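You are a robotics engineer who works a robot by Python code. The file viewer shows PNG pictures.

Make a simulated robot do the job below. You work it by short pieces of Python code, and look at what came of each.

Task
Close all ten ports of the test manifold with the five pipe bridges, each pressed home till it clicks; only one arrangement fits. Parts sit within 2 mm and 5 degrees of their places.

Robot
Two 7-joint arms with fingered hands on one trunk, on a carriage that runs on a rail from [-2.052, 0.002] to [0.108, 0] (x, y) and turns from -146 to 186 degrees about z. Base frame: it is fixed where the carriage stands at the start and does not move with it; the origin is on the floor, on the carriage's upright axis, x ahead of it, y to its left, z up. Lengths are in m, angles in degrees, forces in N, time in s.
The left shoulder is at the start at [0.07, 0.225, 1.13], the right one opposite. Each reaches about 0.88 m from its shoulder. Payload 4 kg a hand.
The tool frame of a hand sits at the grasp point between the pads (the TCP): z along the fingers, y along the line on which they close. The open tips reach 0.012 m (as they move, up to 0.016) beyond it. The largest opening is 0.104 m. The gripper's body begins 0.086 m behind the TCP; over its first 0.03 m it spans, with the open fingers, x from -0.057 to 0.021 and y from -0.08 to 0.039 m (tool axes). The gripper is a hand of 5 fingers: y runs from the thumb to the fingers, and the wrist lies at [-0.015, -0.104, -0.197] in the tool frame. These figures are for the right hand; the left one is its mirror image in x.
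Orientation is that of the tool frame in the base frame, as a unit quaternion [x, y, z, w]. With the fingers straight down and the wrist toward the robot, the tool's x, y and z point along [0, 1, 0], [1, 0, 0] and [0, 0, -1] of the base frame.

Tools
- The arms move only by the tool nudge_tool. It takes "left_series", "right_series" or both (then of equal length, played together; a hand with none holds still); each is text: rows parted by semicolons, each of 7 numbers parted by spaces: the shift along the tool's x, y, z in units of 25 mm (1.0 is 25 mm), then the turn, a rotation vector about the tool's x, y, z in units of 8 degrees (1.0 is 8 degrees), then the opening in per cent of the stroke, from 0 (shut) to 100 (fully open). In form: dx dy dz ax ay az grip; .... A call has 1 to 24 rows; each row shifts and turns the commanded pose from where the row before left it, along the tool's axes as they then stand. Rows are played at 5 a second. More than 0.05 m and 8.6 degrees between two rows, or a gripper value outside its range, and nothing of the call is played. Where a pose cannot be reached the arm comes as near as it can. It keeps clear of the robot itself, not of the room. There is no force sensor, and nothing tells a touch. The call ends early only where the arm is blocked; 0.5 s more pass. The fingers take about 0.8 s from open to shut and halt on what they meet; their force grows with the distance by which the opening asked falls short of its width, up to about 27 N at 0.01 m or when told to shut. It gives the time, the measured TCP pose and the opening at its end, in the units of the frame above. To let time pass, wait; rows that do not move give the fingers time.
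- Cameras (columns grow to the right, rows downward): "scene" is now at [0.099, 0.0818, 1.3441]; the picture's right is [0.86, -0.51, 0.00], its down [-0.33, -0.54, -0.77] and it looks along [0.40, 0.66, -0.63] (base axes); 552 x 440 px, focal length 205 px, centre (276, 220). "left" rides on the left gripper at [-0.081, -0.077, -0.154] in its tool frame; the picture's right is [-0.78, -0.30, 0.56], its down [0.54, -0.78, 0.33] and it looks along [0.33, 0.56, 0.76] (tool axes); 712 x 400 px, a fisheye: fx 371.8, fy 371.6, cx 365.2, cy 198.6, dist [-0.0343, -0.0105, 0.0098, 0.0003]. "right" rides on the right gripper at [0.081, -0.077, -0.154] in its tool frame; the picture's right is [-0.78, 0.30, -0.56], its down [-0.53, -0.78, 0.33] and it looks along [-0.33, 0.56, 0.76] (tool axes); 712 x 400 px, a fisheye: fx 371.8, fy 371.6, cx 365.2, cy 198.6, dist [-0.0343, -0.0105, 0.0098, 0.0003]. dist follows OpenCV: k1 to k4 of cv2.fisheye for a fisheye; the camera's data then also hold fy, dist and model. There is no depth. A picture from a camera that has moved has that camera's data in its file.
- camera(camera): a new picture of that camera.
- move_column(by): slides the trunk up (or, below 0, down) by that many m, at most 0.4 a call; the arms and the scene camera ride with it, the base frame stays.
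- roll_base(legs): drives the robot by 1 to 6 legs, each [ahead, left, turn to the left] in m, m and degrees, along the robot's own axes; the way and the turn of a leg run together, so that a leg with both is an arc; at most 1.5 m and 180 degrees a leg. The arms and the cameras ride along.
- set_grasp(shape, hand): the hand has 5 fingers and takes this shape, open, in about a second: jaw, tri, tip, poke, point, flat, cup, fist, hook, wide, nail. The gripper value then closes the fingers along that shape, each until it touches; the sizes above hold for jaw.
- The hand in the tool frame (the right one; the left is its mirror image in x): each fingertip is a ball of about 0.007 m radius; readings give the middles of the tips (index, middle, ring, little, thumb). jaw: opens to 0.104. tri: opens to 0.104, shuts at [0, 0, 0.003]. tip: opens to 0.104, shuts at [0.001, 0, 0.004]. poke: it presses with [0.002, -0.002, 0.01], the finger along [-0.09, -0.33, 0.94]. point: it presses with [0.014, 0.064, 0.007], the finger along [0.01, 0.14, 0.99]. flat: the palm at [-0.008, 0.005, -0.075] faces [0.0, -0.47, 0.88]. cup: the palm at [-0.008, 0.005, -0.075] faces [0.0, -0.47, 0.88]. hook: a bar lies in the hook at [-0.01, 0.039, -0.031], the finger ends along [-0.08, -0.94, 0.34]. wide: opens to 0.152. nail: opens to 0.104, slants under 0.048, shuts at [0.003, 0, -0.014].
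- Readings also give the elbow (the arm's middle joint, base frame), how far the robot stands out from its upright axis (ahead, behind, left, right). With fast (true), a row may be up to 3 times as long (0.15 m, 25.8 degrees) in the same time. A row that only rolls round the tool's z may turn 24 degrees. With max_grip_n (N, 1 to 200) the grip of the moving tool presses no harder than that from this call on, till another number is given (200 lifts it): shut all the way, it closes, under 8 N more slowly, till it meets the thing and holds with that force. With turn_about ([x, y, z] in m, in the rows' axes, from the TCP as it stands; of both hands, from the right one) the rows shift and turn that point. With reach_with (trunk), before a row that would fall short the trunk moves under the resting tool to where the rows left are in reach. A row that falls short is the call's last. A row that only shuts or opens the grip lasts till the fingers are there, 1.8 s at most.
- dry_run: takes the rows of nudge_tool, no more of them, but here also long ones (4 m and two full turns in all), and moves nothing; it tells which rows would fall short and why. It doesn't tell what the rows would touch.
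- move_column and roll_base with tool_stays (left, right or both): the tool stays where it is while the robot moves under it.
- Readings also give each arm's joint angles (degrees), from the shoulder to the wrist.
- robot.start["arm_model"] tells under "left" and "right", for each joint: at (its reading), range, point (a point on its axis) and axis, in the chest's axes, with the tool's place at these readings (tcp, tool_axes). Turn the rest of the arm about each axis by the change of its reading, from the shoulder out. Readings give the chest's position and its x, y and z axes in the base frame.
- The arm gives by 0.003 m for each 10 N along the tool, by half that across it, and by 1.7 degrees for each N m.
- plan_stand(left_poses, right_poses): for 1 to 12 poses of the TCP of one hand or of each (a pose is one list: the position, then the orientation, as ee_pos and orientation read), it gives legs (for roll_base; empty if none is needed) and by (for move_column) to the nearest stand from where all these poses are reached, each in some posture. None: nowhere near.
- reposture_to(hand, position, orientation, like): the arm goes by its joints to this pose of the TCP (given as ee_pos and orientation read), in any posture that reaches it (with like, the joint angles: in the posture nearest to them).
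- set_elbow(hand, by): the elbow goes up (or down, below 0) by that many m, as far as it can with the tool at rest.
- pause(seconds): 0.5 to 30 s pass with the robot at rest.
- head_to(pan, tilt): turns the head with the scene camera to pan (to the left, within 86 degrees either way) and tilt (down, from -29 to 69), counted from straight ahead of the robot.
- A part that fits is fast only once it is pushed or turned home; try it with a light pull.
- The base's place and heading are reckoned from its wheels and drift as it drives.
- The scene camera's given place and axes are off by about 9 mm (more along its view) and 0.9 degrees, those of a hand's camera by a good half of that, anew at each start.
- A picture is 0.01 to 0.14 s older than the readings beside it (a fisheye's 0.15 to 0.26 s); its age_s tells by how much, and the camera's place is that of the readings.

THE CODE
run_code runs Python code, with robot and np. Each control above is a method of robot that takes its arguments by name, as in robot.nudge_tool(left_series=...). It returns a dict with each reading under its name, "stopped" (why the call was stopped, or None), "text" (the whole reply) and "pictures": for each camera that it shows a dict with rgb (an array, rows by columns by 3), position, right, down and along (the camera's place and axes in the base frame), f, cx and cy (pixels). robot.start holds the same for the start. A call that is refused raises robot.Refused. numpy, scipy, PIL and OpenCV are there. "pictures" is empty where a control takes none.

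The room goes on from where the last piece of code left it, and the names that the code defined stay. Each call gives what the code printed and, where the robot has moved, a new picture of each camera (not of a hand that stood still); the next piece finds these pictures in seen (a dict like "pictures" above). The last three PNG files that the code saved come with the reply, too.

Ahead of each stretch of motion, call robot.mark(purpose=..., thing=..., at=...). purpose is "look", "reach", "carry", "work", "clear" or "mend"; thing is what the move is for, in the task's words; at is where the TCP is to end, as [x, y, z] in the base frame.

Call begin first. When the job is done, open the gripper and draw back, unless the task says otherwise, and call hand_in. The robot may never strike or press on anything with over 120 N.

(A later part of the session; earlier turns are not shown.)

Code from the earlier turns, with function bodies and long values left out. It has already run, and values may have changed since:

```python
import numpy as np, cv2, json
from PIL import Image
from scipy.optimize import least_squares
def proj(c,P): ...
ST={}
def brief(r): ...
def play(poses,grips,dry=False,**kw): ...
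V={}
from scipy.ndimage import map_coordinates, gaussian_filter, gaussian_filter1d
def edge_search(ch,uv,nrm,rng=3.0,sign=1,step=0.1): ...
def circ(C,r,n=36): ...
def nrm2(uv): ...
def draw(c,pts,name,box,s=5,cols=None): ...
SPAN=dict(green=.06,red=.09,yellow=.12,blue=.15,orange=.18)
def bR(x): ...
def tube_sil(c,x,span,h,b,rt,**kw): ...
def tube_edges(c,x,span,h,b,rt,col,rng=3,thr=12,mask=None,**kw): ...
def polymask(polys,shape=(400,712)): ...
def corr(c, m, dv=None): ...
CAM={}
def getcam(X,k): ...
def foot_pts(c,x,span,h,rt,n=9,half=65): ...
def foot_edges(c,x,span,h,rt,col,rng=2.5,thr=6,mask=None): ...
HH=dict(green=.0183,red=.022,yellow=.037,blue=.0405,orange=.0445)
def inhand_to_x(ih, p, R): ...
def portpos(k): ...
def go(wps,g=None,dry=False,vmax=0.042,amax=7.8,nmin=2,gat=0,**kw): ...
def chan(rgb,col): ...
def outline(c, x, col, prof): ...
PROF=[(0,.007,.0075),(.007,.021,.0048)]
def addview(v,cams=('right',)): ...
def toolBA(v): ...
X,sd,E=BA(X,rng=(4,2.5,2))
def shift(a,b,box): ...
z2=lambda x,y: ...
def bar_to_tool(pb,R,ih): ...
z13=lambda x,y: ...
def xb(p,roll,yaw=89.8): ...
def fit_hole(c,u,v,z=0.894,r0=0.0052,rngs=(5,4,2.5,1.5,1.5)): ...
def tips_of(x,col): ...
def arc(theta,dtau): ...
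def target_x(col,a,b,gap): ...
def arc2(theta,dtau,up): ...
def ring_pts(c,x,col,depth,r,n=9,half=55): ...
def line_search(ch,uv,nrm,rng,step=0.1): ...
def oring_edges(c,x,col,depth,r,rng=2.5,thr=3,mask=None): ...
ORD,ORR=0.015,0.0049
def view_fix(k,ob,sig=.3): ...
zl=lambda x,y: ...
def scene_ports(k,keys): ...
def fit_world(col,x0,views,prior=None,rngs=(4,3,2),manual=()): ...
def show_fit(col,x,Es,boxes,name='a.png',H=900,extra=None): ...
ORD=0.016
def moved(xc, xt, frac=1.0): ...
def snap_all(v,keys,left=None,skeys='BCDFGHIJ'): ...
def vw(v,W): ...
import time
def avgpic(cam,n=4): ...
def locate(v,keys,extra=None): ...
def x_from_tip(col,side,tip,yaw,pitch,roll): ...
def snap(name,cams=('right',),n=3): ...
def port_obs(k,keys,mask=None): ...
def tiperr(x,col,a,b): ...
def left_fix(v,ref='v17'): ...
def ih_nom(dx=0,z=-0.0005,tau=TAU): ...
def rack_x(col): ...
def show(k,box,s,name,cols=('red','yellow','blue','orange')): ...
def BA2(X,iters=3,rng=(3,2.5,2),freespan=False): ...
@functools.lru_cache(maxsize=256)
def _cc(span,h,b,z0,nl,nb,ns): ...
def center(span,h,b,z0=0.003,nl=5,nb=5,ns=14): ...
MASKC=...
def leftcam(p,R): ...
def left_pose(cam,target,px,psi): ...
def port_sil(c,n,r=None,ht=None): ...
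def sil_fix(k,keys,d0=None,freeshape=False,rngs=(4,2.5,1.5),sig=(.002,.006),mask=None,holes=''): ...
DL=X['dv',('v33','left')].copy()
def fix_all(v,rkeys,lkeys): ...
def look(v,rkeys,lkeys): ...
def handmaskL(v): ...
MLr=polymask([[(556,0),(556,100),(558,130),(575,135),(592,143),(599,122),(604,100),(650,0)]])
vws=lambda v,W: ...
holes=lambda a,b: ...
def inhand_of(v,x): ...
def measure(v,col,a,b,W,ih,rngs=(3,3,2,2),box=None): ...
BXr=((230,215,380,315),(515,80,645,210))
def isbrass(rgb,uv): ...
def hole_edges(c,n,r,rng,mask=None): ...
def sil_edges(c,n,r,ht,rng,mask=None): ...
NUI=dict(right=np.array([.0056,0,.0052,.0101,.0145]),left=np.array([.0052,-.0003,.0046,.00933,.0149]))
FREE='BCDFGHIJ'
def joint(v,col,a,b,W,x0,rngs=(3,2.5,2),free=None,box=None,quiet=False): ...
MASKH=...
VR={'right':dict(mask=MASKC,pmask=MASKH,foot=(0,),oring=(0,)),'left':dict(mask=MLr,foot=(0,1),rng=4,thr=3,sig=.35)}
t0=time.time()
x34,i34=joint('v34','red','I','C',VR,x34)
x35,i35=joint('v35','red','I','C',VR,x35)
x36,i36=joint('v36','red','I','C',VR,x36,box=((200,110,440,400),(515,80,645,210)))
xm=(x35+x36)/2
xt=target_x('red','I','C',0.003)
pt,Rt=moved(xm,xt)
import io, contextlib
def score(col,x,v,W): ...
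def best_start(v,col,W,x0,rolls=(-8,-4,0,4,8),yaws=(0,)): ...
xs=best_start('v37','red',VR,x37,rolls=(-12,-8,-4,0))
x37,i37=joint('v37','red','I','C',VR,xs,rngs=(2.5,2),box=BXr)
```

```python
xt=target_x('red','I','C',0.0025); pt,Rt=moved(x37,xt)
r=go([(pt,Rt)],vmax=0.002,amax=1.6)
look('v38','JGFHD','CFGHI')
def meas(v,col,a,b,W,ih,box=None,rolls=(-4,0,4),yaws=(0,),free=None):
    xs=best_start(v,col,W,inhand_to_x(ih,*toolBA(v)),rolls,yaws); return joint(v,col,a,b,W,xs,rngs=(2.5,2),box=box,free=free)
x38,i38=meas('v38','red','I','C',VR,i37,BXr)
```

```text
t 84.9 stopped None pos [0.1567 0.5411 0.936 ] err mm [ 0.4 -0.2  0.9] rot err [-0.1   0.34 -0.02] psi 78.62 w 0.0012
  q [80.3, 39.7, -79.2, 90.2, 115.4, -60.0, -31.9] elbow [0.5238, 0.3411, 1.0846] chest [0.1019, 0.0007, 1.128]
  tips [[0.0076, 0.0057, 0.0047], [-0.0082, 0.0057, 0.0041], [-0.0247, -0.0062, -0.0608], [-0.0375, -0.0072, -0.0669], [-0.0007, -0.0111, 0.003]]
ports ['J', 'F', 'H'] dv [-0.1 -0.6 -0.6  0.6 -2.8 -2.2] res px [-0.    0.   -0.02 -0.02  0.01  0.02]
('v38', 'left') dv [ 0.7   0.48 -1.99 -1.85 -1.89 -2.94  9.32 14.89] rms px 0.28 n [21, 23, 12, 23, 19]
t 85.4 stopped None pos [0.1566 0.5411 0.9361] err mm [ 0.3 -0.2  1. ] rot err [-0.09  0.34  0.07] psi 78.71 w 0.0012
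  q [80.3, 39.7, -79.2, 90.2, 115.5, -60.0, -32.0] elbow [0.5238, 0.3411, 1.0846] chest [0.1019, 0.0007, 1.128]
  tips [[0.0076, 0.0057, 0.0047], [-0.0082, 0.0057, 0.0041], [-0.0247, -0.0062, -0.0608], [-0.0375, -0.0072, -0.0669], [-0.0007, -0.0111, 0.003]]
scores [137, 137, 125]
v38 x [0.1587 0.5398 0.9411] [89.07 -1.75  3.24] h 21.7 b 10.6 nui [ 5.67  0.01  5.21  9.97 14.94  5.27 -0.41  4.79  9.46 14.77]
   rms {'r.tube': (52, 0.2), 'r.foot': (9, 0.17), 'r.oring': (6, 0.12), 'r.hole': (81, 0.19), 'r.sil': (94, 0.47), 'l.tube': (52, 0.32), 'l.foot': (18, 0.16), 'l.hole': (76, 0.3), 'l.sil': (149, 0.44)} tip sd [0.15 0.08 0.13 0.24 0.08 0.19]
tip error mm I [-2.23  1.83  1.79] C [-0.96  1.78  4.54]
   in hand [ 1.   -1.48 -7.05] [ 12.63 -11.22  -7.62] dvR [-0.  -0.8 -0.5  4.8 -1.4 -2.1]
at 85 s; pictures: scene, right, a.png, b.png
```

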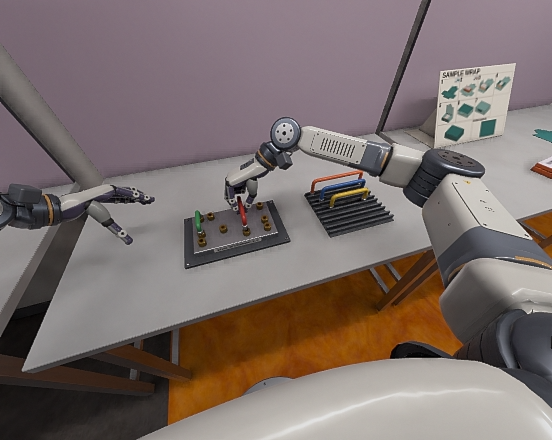

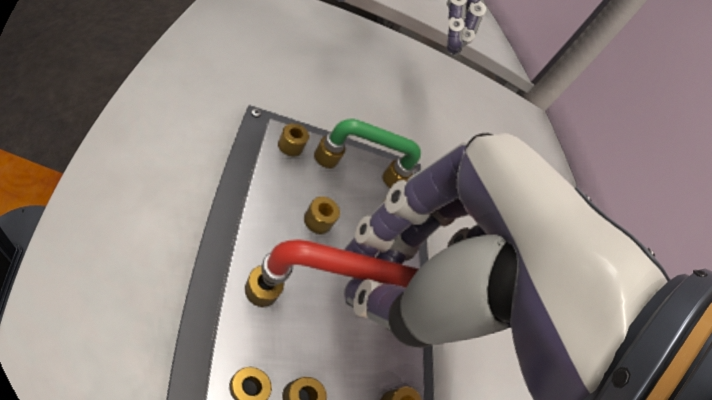

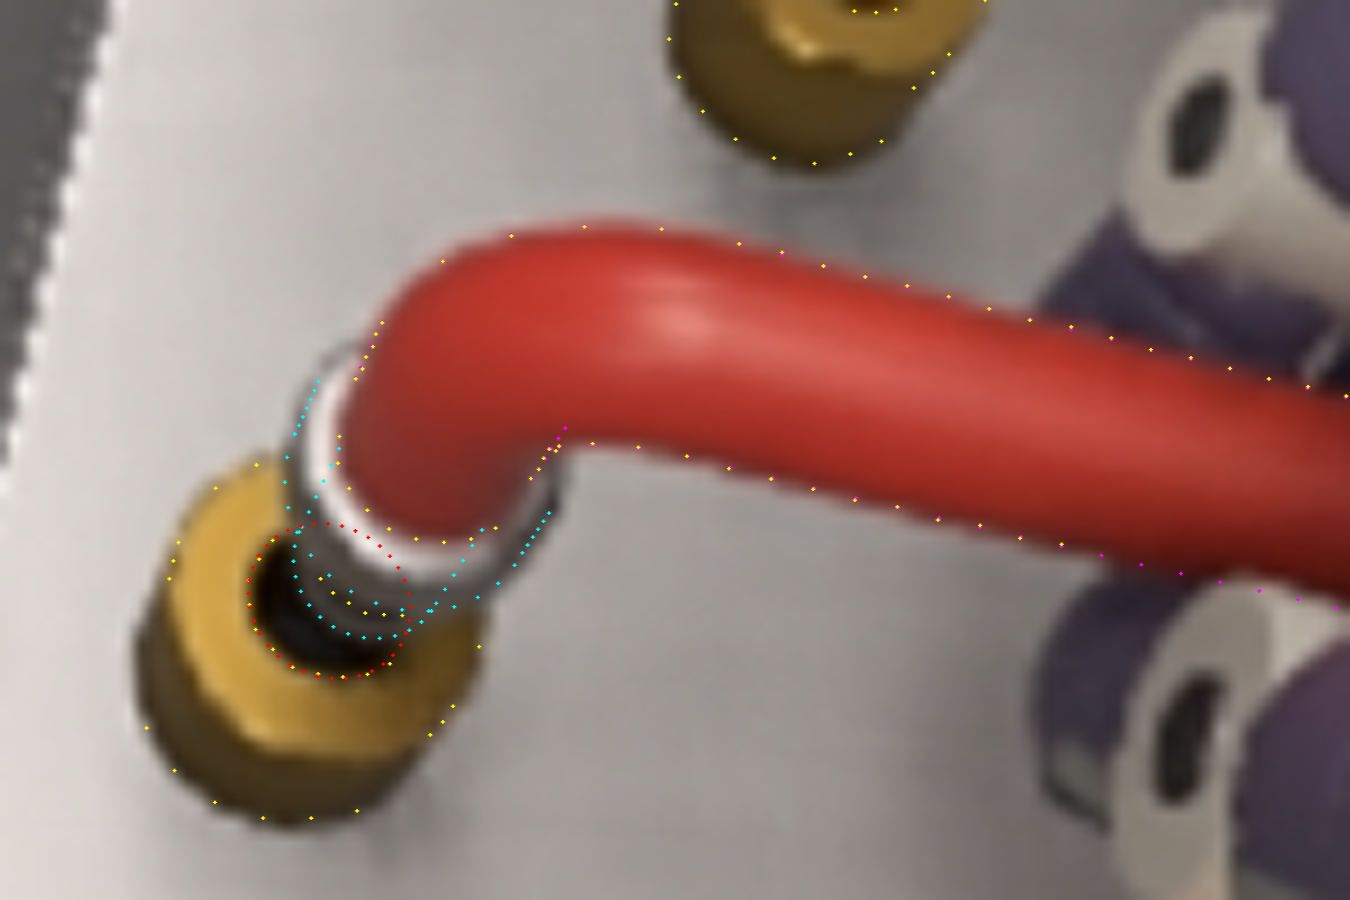

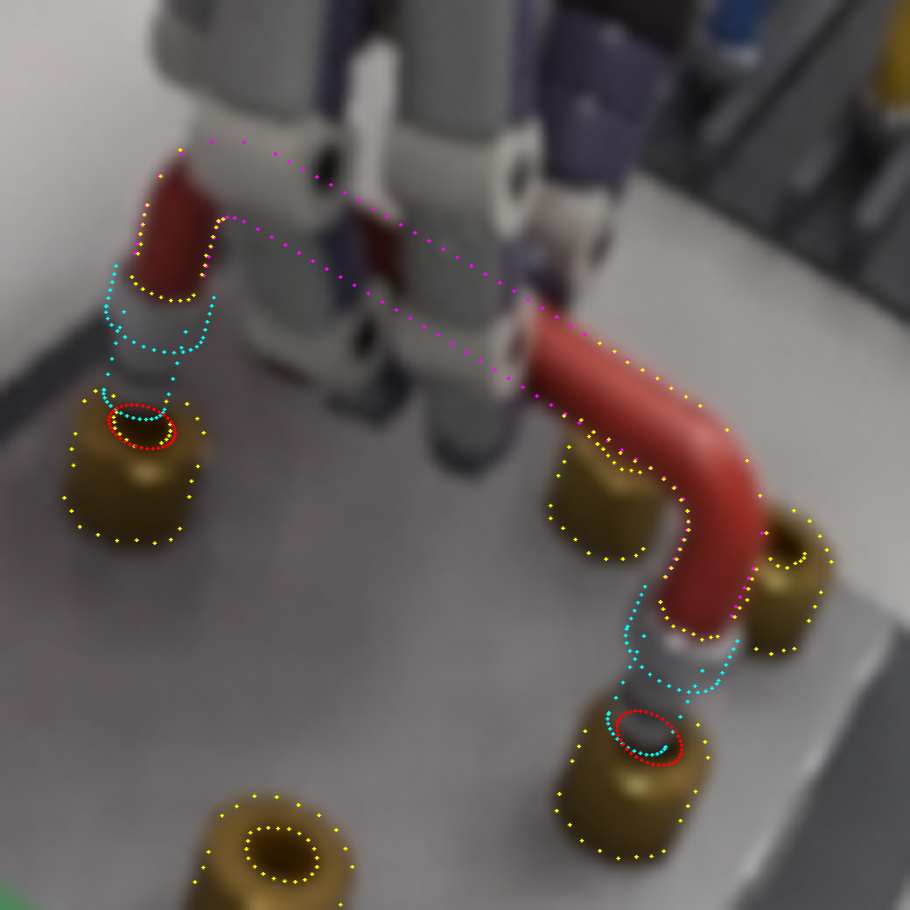

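```python
xt=target_x('red','I','C',0.003); xt[4]=np.radians(-1.0); xt[5]=np.radians(1); xt=x_from_tip('red',0,portpos('I')+[0,0,.002],*xt[3:]); pt,Rt=moved(x38,xt)
r=go([(pt,Rt)],vmax=0.002,amax=1.6,max_grip_n=1.5)
look('v39','JGFHD','CFGHI')
x39,i39=meas('v39','red','I','C',VR,i38,BXr)
look('v40','JGFHD','CFGHI')
x40,i40=meas('v40','red','I','C',VR,i39,BXr,rolls=(0,))
```

```text
t 86.3 stopped None pos [0.1563 0.5393 0.9348] err mm [-0.2 -0.7  0.1] rot err [ 0.05 -0.01  0.02] psi 78.87 w 0.0023
  q [81.5, 38.6, -80.0, 89.4, 114.8, -62.1, -30.9] elbow [0.522, 0.3484, 1.0892] chest [0.1019, 0.0008, 1.128]
  tips [[0.0092, 0.006, 0.0042], [-0.0082, 0.0057, 0.0041], [-0.0254, -0.0057, -0.0592], [-0.0366, -0.008, -0.066], [-0.0007, -0.0111, 0.003]]
ports ['J', 'F', 'H'] dv [-0.2 -0.  -0.3  1.3 -2.3 -1.4] res px [-0.01 -0.01  0.03  0.   -0.02  0.01]
('v39', 'left') dv [ 1.54  0.71 -2.63 -1.84 -1.73 -3.26  9.33 14.89] rms px 0.27 n [21, 24, 14, 24, 21]
t 86.8 stopped None pos [0.1563 0.5393 0.9348] err mm [-0.2 -0.7  0.1] rot err [0.07 0.17 0.08] psi 78.96 w 0.0006
  q [81.5, 38.6, -80.0, 89.4, 114.8, -62.1, -30.9] elbow [0.522, 0.3484, 1.0892] chest [0.1019, 0.0008, 1.128]
  tips [[0.0092, 0.006, 0.0042], [-0.0082, 0.0057, 0.0041], [-0.0247, -0.0071, -0.0592], [-0.0362, -0.0078, -0.0652], [-0.0007, -0.0111, 0.003]]
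scores [121, 120, 120]
v39 x [0.1586 0.5384 0.9414] [90.01 -1.    3.43] h 21.6 b 10.7 nui [ 5.63 -0.04  5.18  9.96 14.81  5.16 -0.44  4.8   9.52 14.74]
   rms {'r.tube': (52, 0.33), 'r.foot': (9, 0.18), 'r.oring': (3, 1.02), 'r.hole': (86, 0.24), 'r.sil': (99, 0.49), 'l.tube': (52, 0.36), 'l.foot': (18, 0.14), 'l.hole': (77, 0.28), 'l.sil': (148, 0.43)} tip sd [0.2  0.09 0.13 0.28 0.08 0.2 ]
tip error mm I [-1.79 -0.22  2.72] C [-2.   -0.23  4.29]
   in hand [ 1.15 -1.59 -7.26] [ 12.71 -11.11  -5.06] dvR [-0.1 -0.1 -0.2  4.2 -1.6 -1.6]
ports ['J', 'F', 'H'] dv [-0.2 -0.  -0.3  1.1 -2.  -1.6] res px [-0.01 -0.01  0.04  0.01 -0.03  0.  ]
('v40', 'left') dv [ 0.89  0.49 -2.14 -0.87 -1.83 -3.58  9.33 14.89] rms px 0.28 n [22, 24, 13, 24, 20]
t 87.3 stopped None pos [0.1564 0.5393 0.9348] err mm [-0.1 -0.7  0.1] rot err [0.07 0.17 0.08] psi 78.96 w 0.0002
  q [81.5, 38.6, -80.0, 89.4, 114.8, -62.1, -30.9] elbow [0.5229, 0.3454, 1.089] chest [0.1019, 0.0008, 1.128]
  tips [[0.0092, 0.006, 0.0042], [-0.0082, 0.0057, 0.0041], [-0.0252, -0.0069, -0.058], [-0.0363, -0.0077, -0.0638], [-0.0007, -0.0111, 0.003]]
scores [120]
v40 x [0.1585 0.538  0.9408] [90.55 -3.23 -1.65] h 22.0 b 10.6 nui [ 5.63 -0.2   5.17  9.96 14.94  5.33 -0.26  4.8   9.48 14.79]
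   rms {'r.tube': (53, 0.21), 'r.foot': (8, 1.61), 'r.oring': (9, 0.45), 'r.hole': (78, 0.22), 'r.sil': (98, 0.5), 'l.tube': (49, 0.47), 'l.foot': (18, 0.3), 'l.hole': (77, 0.29), 'l.sil': (150, 0.44)} tip sd [0.15 0.09 0.15 0.24 0.08 0.2 ]
tip error mm I [2.33 1.14 0.02] C [1.28 0.99 5.09]
   in hand [ 1.56 -1.56 -6.44] [ 13.61 -13.35 -10.4 ] dvR [-0.1 -0.  -0.4  2.3 -0.1 -1.5]
at 87 s; pictures: scene, a.png, b.png
```

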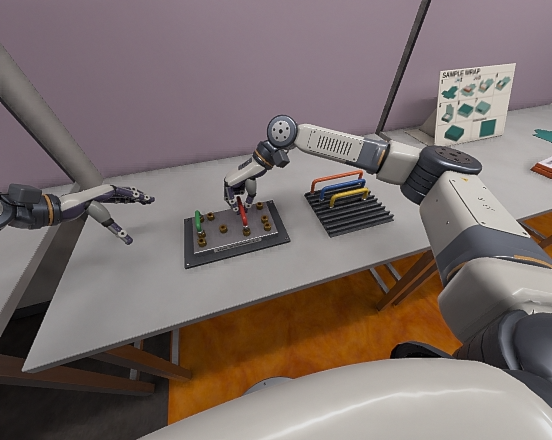

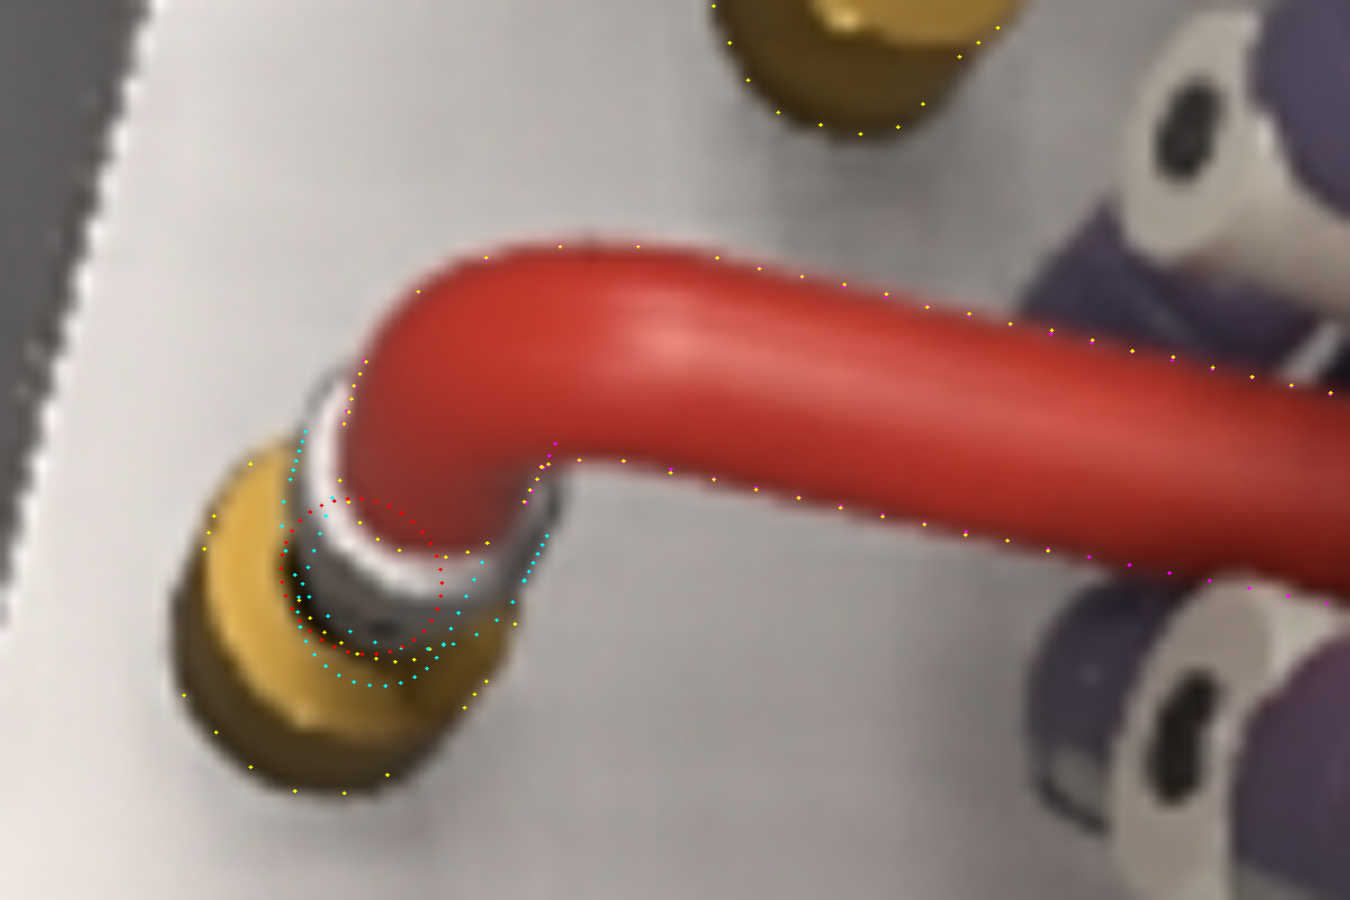

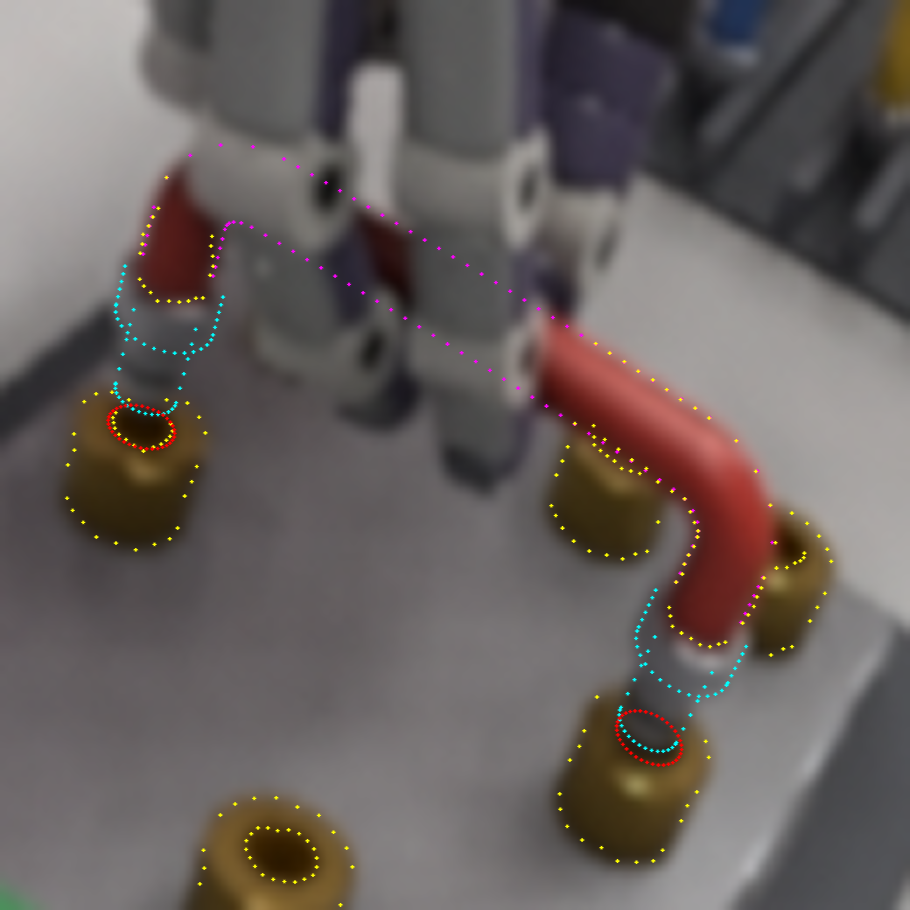

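```python
VRn={'right':dict(mask=MASKC,pmask=MASKH,foot=(0,),oring=()),'left':dict(mask=polymask([[(556,0),(536,85),(544,112),(556,135),(575,145),(592,150),(594,122),(604,100),(650,0)]]),foot=(0,1),rng=4,thr=3,sig=.35)}
x39,i39=meas('v39','red','I','C',VRn,i38,None,rolls=(0,4))
x40,i40=meas('v40','red','I','C',VRn,i39,BXr,rolls=(0,4))
Image.fromarray(np.hstack([cv2.resize(V[v]['right']['rgb'][235:310,240:305],None,fx=7,fy=7,interpolation=cv2.INTER_CUBIC) for v in ('v38','v39','v40')])).save('c.png')
```

```text
scores [124, 124]
v39 x [0.1586 0.5384 0.9414] [89.95 -1.    3.1 ] h 21.6 b 10.7 nui [ 5.63 -0.09  5.18  9.96 14.81  5.21 -0.39  4.8   9.52 14.73]
   rms {'r.tube': (52, 0.33), 'r.foot': (9, 0.23), 'r.hole': (86, 0.24), 'r.sil': (99, 0.49), 'l.tube': (49, 0.39), 'l.foot': (18, 0.15), 'l.hole': (78, 0.28), 'l.sil': (148, 0.43)} tip sd [0.28 0.09 0.13 0.35 0.09 0.2 ]
tip error mm I [-1.56 -0.26  2.75] C [-1.69 -0.27  4.32]
   in hand [ 1.19 -1.61 -7.29] [ 12.65 -11.1   -5.39] dvR [-0.1 -0.2 -0.2  4.5 -1.5 -1.7]
scores [124, 124]
v40 x [0.1587 0.538  0.9409] [90.59 -3.31  1.51] h 21.7 b 10.8 nui [ 5.66 -0.04  5.17  9.96 14.94  5.31 -0.38  4.79  9.49 14.78]
   rms {'r.tube': (52, 0.21), 'r.foot': (9, 0.23), 'r.hole': (78, 0.23), 'r.sil': (98, 0.49), 'l.tube': (47, 0.34), 'l.foot': (18, 0.24), 'l.hole': (77, 0.29), 'l.sil': (149, 0.44)} tip sd [0.3  0.09 0.14 0.36 0.08 0.2 ]
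tip error mm I [0.12 1.17 0.31] C [-1.    1.01  5.5 ]
   in hand [ 1.5  -1.57 -6.86] [ 13.63 -13.25  -7.32] dvR [-0.1 -0.2 -0.4  5.3  1.2 -1.3]
at 87 s; pictures: a.png, b.png, c.png
```

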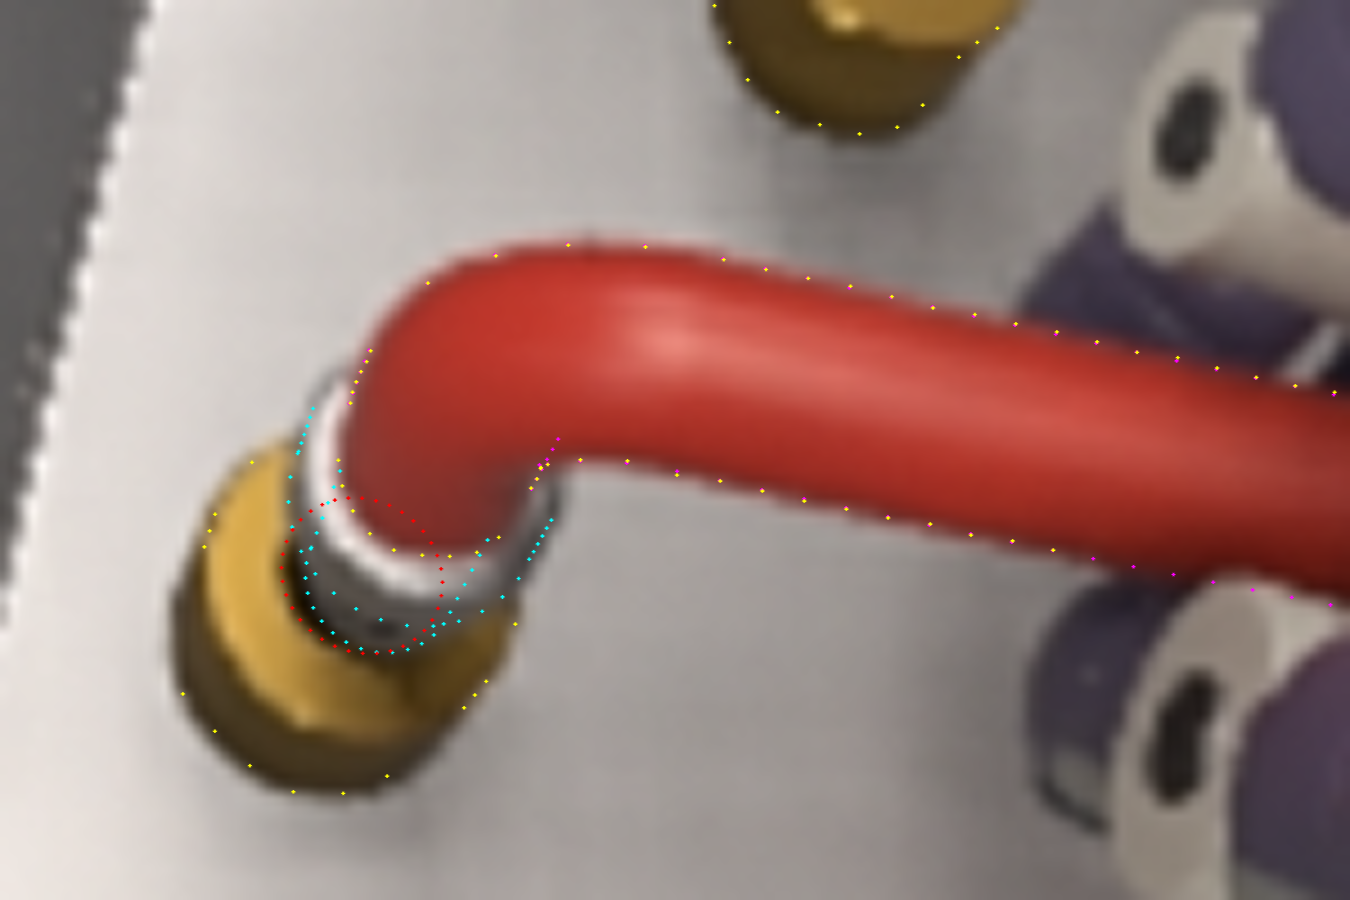

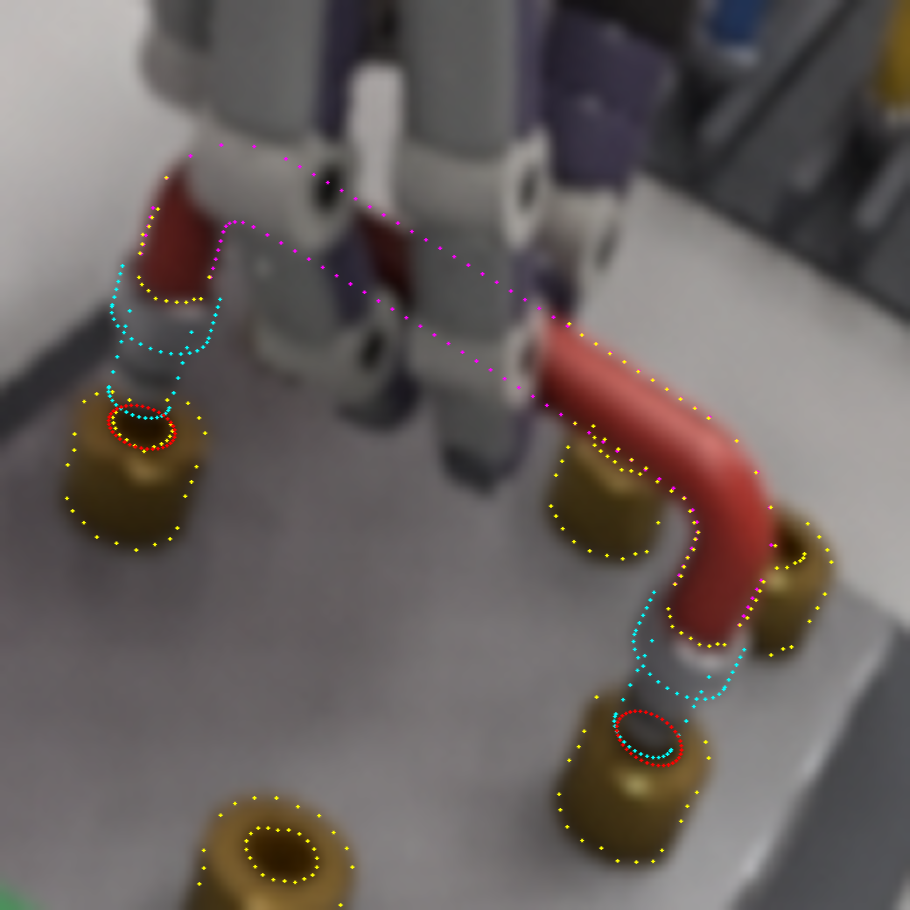

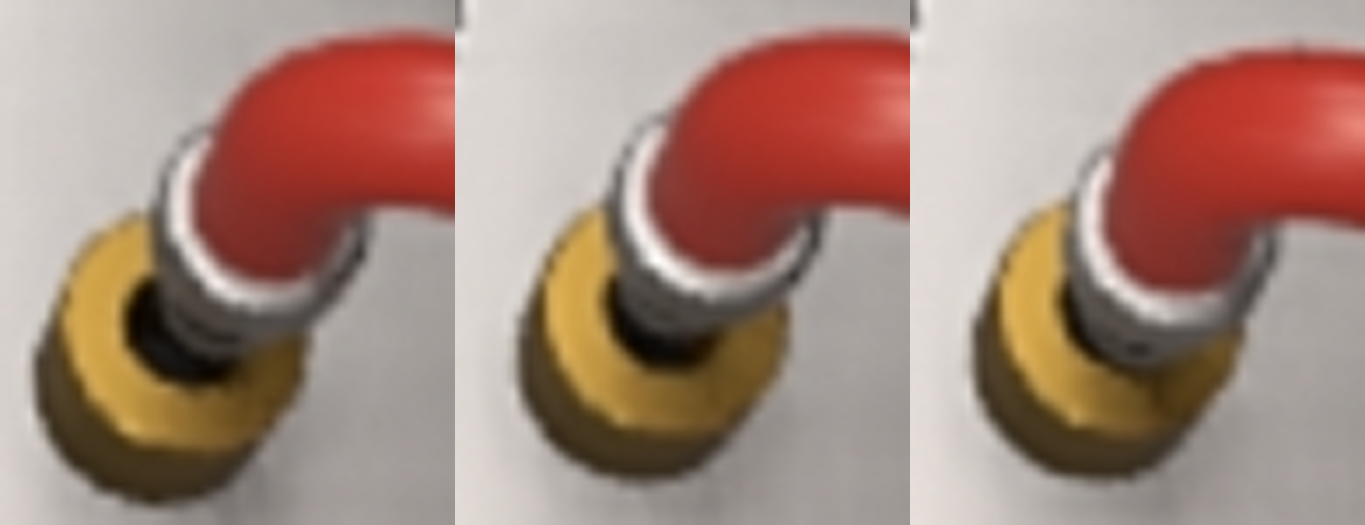

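```python
p,R=ST['p'],ST['R']
ps_=[(p+[0,-.0014,0],R),(p+[0,-.0015,-.0012],R),(p+[0,-.0015,-.0032],R)]
robot.mark(purpose="carry",thing="red pipe bridge",at=ps_[-1][0].tolist())
r=play(ps_,[0]*3)
look('v41','JGFHD','CFGHI')
x41,i41=meas('v41','red','I','C',VRn,i40,BXr,rolls=(-3,0,3))
```

```text
t 88.2 stopped None pos [0.1566 0.5383 0.9324] err mm [ 0.1 -0.2  0.9] rot err [ 0.05 -0.01  0.02] psi 78.87 w 0.0002
  q [81.1, 38.7, -80.1, 89.6, 114.6, -61.8, -30.9] elbow [0.5219, 0.3455, 1.0843] chest [0.1019, 0.0008, 1.128]
  tips [[0.0092, 0.006, 0.0042], [-0.0082, 0.0057, 0.0041], [-0.0252, -0.0069, -0.058], [-0.0363, -0.0077, -0.0638], [-0.0007, -0.0111, 0.003]]
ports ['J', 'F', 'H'] dv [-1.  -0.  -0.2  0.3 -0.7 -1.7] res px [ 0.01  0.01 -0.07 -0.05  0.06  0.03]
('v41', 'left') dv [ 1.16  0.4  -2.28 -1.12 -1.82 -2.84  9.33 14.89] rms px 0.27 n [21, 24, 11, 24, 21]
t 88.7 stopped None pos [0.1565 0.5383 0.9324] err mm [-0.  -0.2  0.9] rot err [ 0.05 -0.01  0.02] psi 78.87 w 0.0002
  q [81.1, 38.7, -80.1, 89.6, 114.6, -61.8, -30.9] elbow [0.5219, 0.3455, 1.0843] chest [0.1019, 0.0008, 1.128]
  tips [[0.0092, 0.006, 0.0042], [-0.0082, 0.0057, 0.0041], [-0.0252, -0.0069, -0.058], [-0.0363, -0.0077, -0.0638], [-0.0007, -0.0111, 0.003]]
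scores [125, 125, 125]
v41 x [0.1583 0.5369 0.9378] [90.6  -3.37  1.42] h 21.6 b 10.8 nui [ 5.64 -0.05  5.2   9.97 15.09  5.35 -0.44  4.85  9.53 14.8 ]
   rms {'r.tube': (51, 0.24), 'r.foot': (9, 0.24), 'r.hole': (77, 0.2), 'r.sil': (97, 0.46), 'l.tube': (50, 0.32), 'l.foot': (18, 0.26), 'l.hole': (63, 0.35), 'l.sil': (146, 0.39)} tip sd [0.29 0.09 0.14 0.36 0.08 0.21]
tip error mm I [-0.16  0.12 -2.74] C [-1.29 -0.04  2.56]
   in hand [ 1.6  -1.56 -6.93] [ 13.69 -13.4   -7.28] dvR [-0.9 -0.2 -0.1  4.7  0.4 -1.3]
at 89 s; pictures: scene, right, a.png, b.png
```

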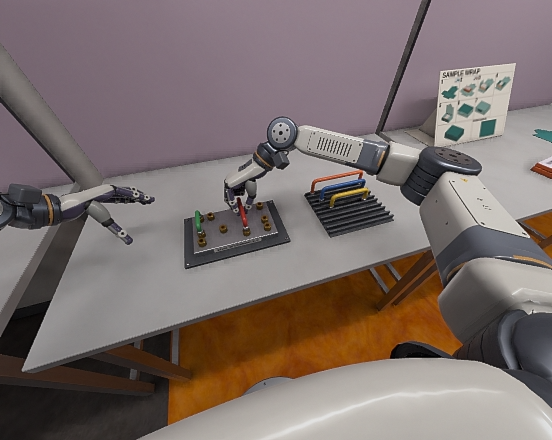

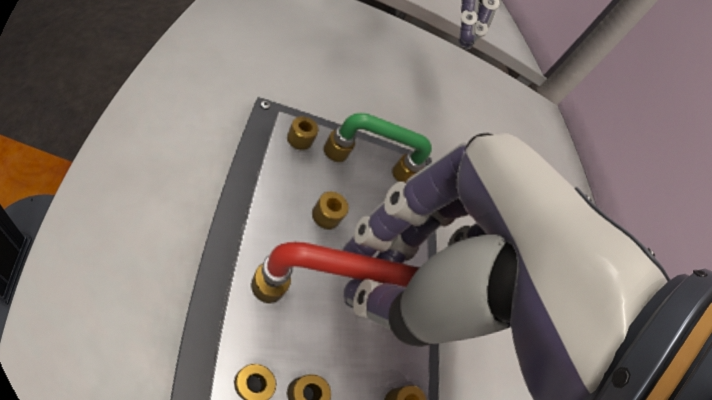

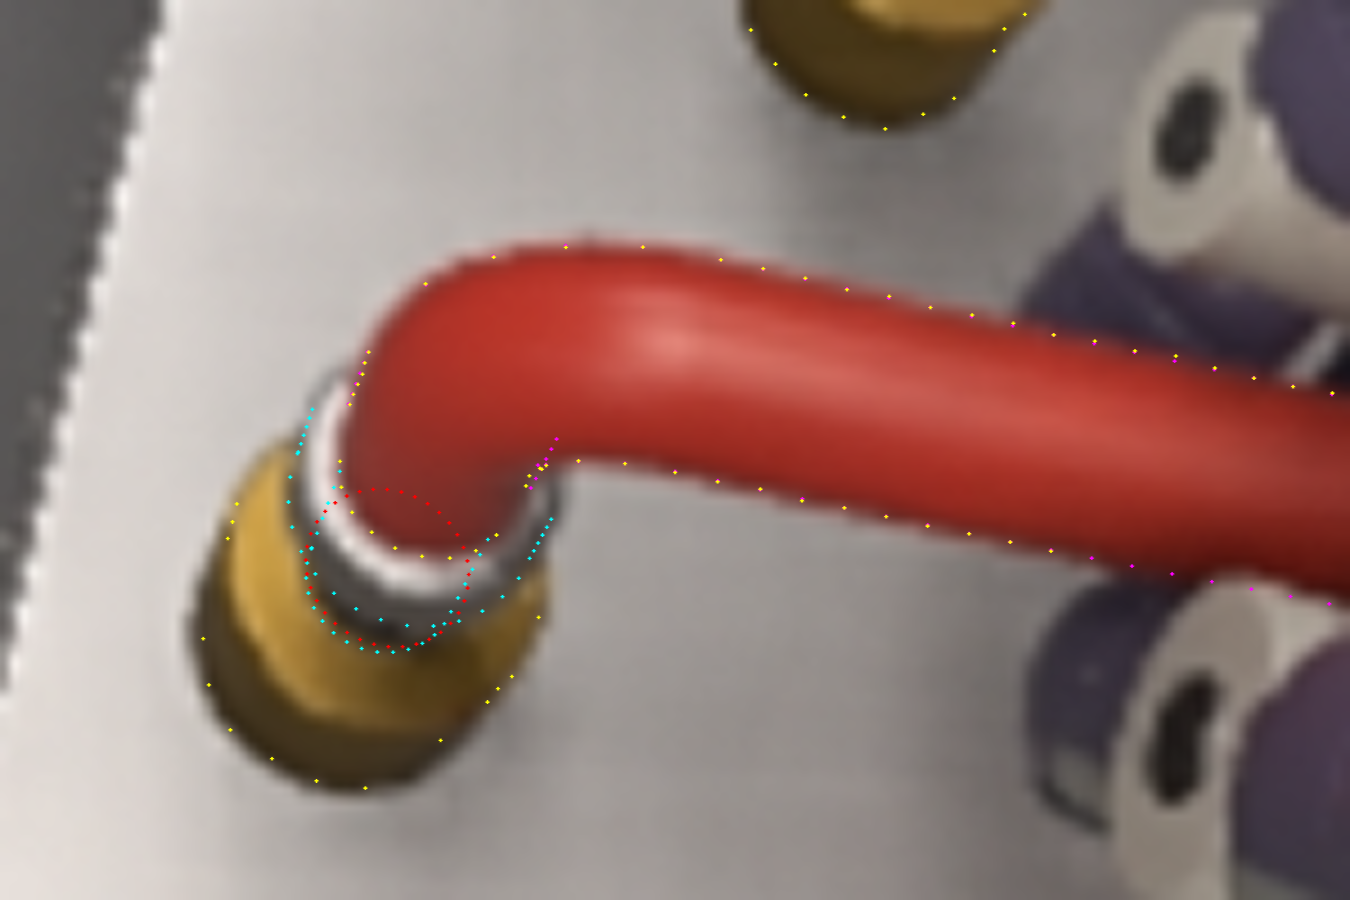

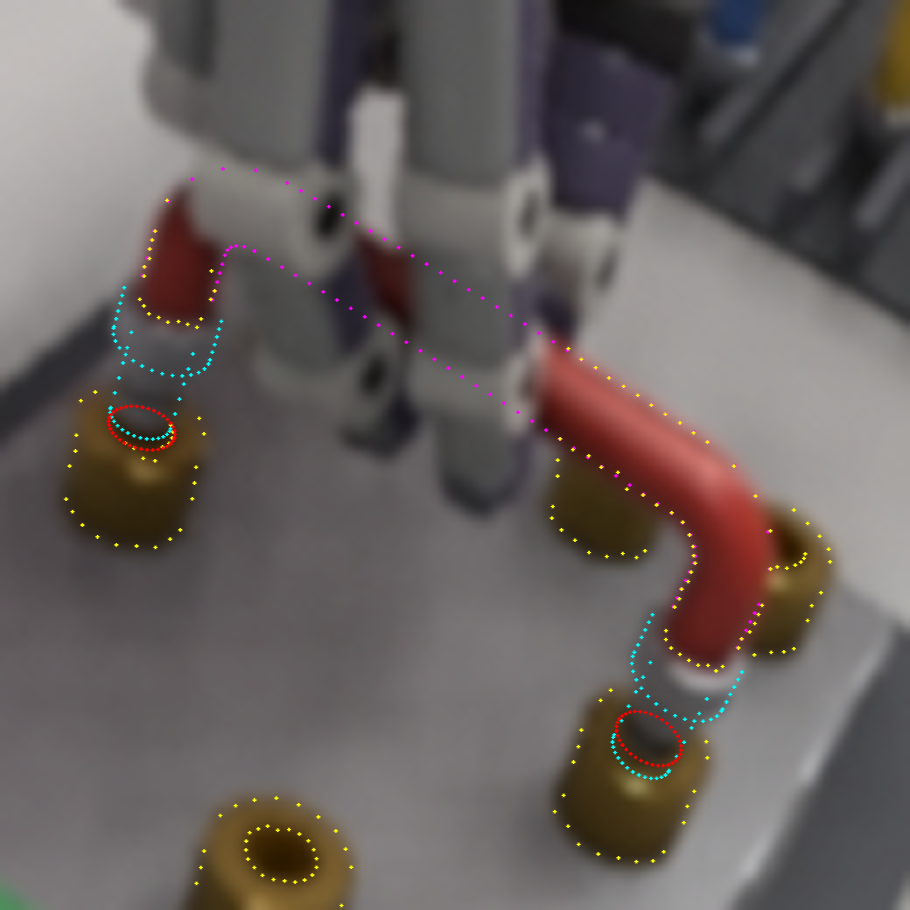

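```python
T=tips_of(x41,'red'); yw=target_x('red','I','C',0)[3]; tI=np.r_[T[0][:2],T[0][2]]
seq=[x_from_tip('red',0,tI,yw,x41[4],x41[5]),x_from_tip('red',0,tI,yw,np.radians(-2.4),x41[5]),x_from_tip('red',0,tI-[0,0,.0005],yw,np.radians(-1.2),x41[5]*.8),x_from_tip('red',0,tI-[0,0,.0015],yw,np.radians(-.4),x41[5]*.6),x_from_tip('red',0,tI-[0,0,.0035],yw,0,x41[5]*.4)]
print([((tips_of(x,'red')[1]-portpos('C'))*1000).round(1).tolist() for x in seq])
ps_=[moved(x41,x) for x in seq]
robot.mark(purpose="carry",thing="red pipe bridge",at=ps_[-1][0].tolist())
r=play(ps_,[0]*len(ps_))
look('v42','JGFHD','CFGHI')
x42,i42=meas('v42','red','I','C',VRn,i41,BXr,rolls=(-3,0,3))
```

```text
[[-0.2, -0.0, 2.6], [-0.2, 0.0, 1.0], [-0.2, 0.1, -1.4], [-0.2, 0.1, -3.6], [-0.2, 0.1, -6.2]]
t 90.0 stopped None pos [0.1569 0.5405 0.9249] err mm [ 0.4 -0.2 -0.4] rot err [0.01 0.16 0.05] psi 77.82 w 0.0001
  q [80.8, 37.1, -80.3, 86.5, 115.7, -64.0, -30.2] elbow [0.5125, 0.3504, 1.0851] chest [0.1018, 0.0008, 1.128]
  tips [[0.0092, 0.006, 0.0042], [-0.0082, 0.0057, 0.0041], [-0.0252, -0.0069, -0.058], [-0.0363, -0.0077, -0.0638], [-0.0007, -0.0111, 0.003]]
ports ['J', 'F', 'H'] dv [-0.8  0.4 -0.4 -0.   0.5 -1.3] res px [-0.   -0.03  0.05  0.05 -0.04 -0.02]
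('v42', 'left') dv [ 0.96  0.71 -2.18 -1.73 -2.12 -3.99  9.32 14.89] rms px 0.27 n [19, 24, 14, 24, 19]
t 90.5 stopped None pos [0.1571 0.5404 0.9251] err mm [ 0.6 -0.3 -0.2] rot err [0.08 0.08 0.06] psi 77.81 w 0.0001
  q [80.9, 37.1, -80.3, 86.6, 115.7, -64.0, -30.2] elbow [0.5125, 0.3504, 1.0851] chest [0.1018, 0.0008, 1.128]
  tips [[0.0092, 0.006, 0.0042], [-0.0082, 0.0057, 0.0041], [-0.0252, -0.0069, -0.058], [-0.0363, -0.0077, -0.0638], [-0.0007, -0.0111, 0.003]]
scores [111, 110, 110]
v42 x [0.1583 0.5395 0.9316] [90.17 -0.29  0.63] h 21.4 b 10.6 nui [ 5.65 -0.07  5.16  9.92 14.92  5.43 -0.5   4.78  9.47 14.74]
   rms {'r.tube': (52, 0.21), 'r.foot': (9, 0.26), 'r.hole': (67, 0.23), 'r.sil': (89, 0.51), 'l.tube': (46, 0.47), 'l.foot': (18, 0.27), 'l.hole': (59, 0.2), 'l.sil': (144, 0.38)} tip sd [0.3  0.1  0.15 0.36 0.09 0.21]
tip error mm I [ 0.15  0.33 -6.39] C [-0.32  0.33 -5.93]
   in hand [ 1.76 -1.52 -7.14] [ 13.97 -13.71  -7.34] dvR [-0.7  0.3 -0.2  3.3  1.7 -0.7]
at 91 s; pictures: scene, right, a.png, b.png
```

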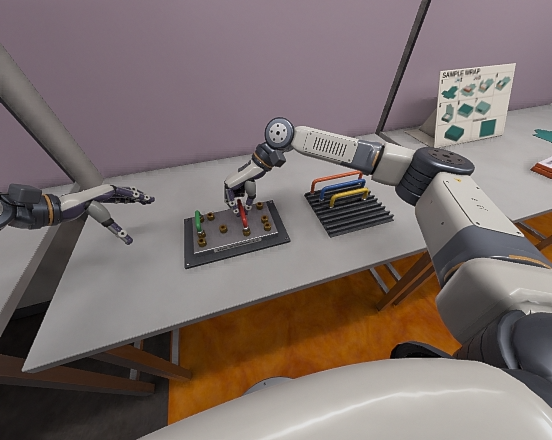

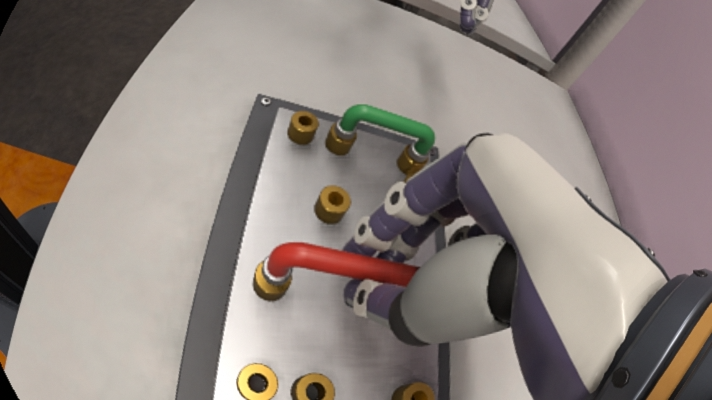

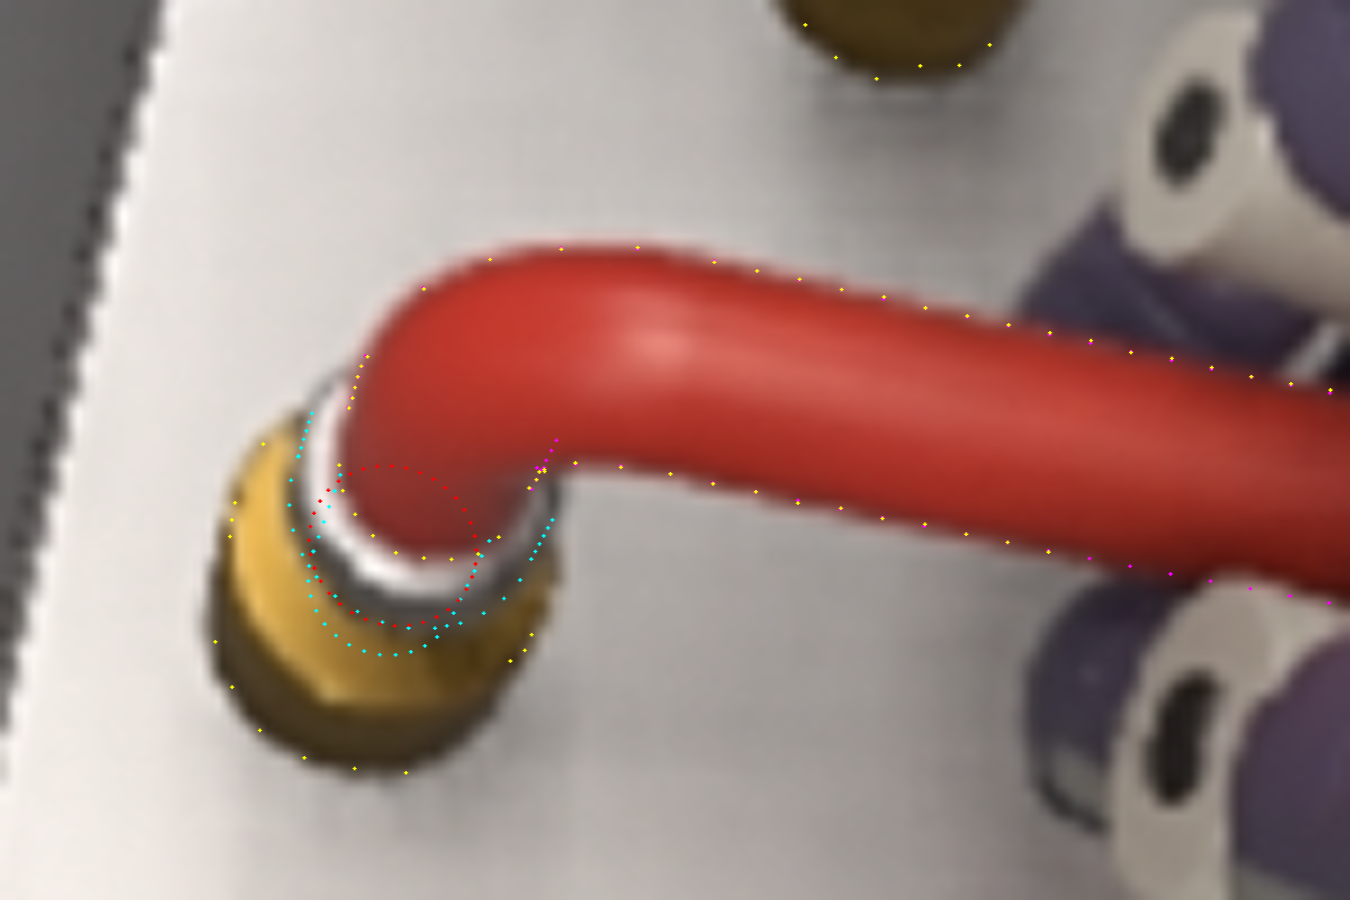

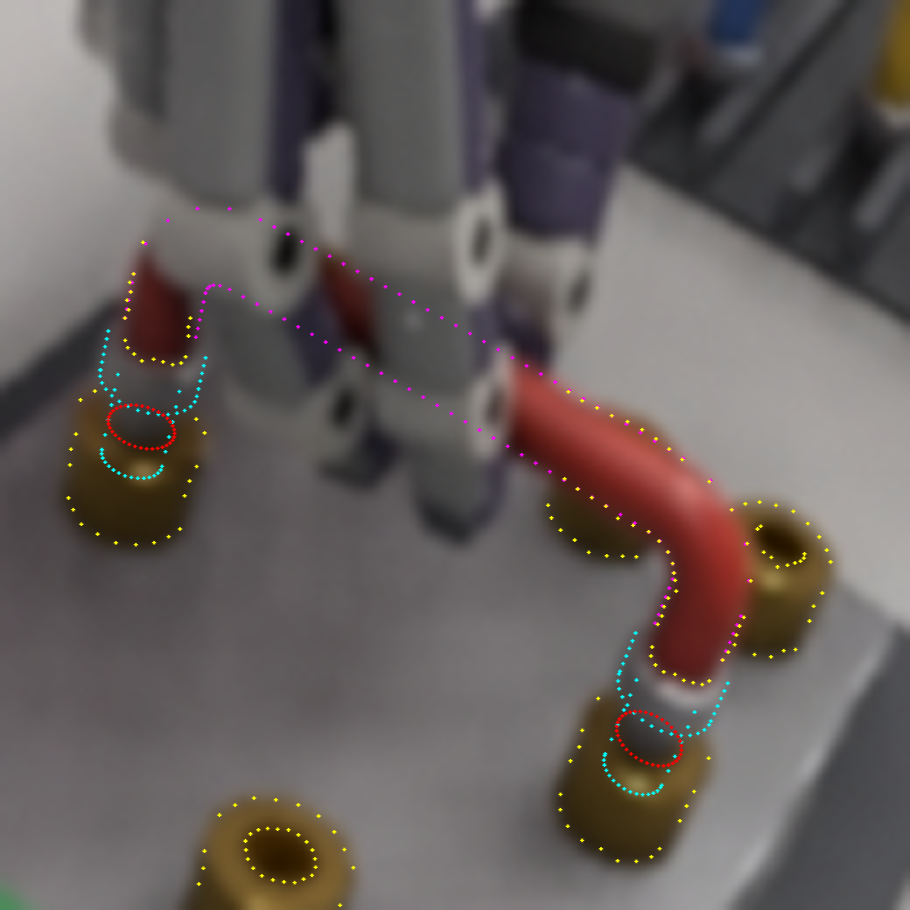

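```python
import inspect
print(VR, VRn, BXr)
from PIL import Image
Image.fromarray(V['v42']['right']['rgb'].astype(np.uint8)).save('r.png')
Image.fromarray(V['v42']['left']['rgb'].astype(np.uint8)).save('l.png')
```

```text
{'right': {'mask': array([[False, False, False, ..., False, False, False],
       [False, False, False, ..., False, False, False],
       [False, False, False, ..., False, False, False],
       ...,
       [False, False, False, ...,  True,  True,  True],
       [False, False, False, ...,  True,  True,  True],
       [False, False, False, ...,  True,  True,  True]], shape=(400, 712)), 'pmask': array([[False, False, False, ..., False, False, False],
       [False, False, False, ..., False, False, False],
       [False, False, False, ..., False, False, False],
       ...,
       [False, False, False, ...,  True,  True,  True],
       [False, False, False, ...,  True,  True,  True],
       [False, False, False, ...,  True,  True,  True]], shape=(400, 712)), 'foot': (0,), 'oring': (0,)}, 'left': {'mask': array([[False, False, False, ..., False, False, False],
       [False, False, False, ..., False, False, False],
       [False, False, False, ..., False, False, False],
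       ...,
       [False, False, False, ..., False, False, False],
       [False, False, False, ..., False, False, False],
       [False, False, False, ..., False, False, False]], shape=(400, 712)), 'foot': (0, 1), 'rng': 4, 'thr': 3, 'sig': 0.35}} {'right': {'mask': array([[False, False, False, ..., False, False, False],
       [False, False, False, ..., False, False, False],
       [False, False, False, ..., False, False, False],
       ...,
       [False, False, False, ...,  True,  True,  True],
       [False, False, False, ...,  True,  True,  True],
       [False, False, False, ...,  True,  True,  True]], shape=(400, 712)), 'pmask': array([[False, False, False, ..., False, False, False],
       [False, False, False, ..., False, False, False],
       [False, False, False, ..., False, False, False],
       ...,
       [False, False, False, ...,  True,  True,  True],
       [False, False, False, ...,  True,  True,  True],
       [False, False, False, ...,  True,  True,  True]], shape=(400, 712)), 'foot': (0,), 'oring': ()}, 'left': {'mask': array([[False, False, False, ..., False, False, False],
       [False, False, False, ..., False, False, False],
       [False, False, False, ..., False, False, False],
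       ...,
       [False, False, False, ..., False, False, False],
       [False, False, False, ..., False, False, False],
       [False, False, False, ..., False, False, False]], shape=(400, 712)), 'foot': (0, 1), 'rng': 4, 'thr': 3, 'sig': 0.35}} ((230, 215, 380, 315), (515, 80, 645, 210))
at 91 s; pictures: r.png, l.png
```

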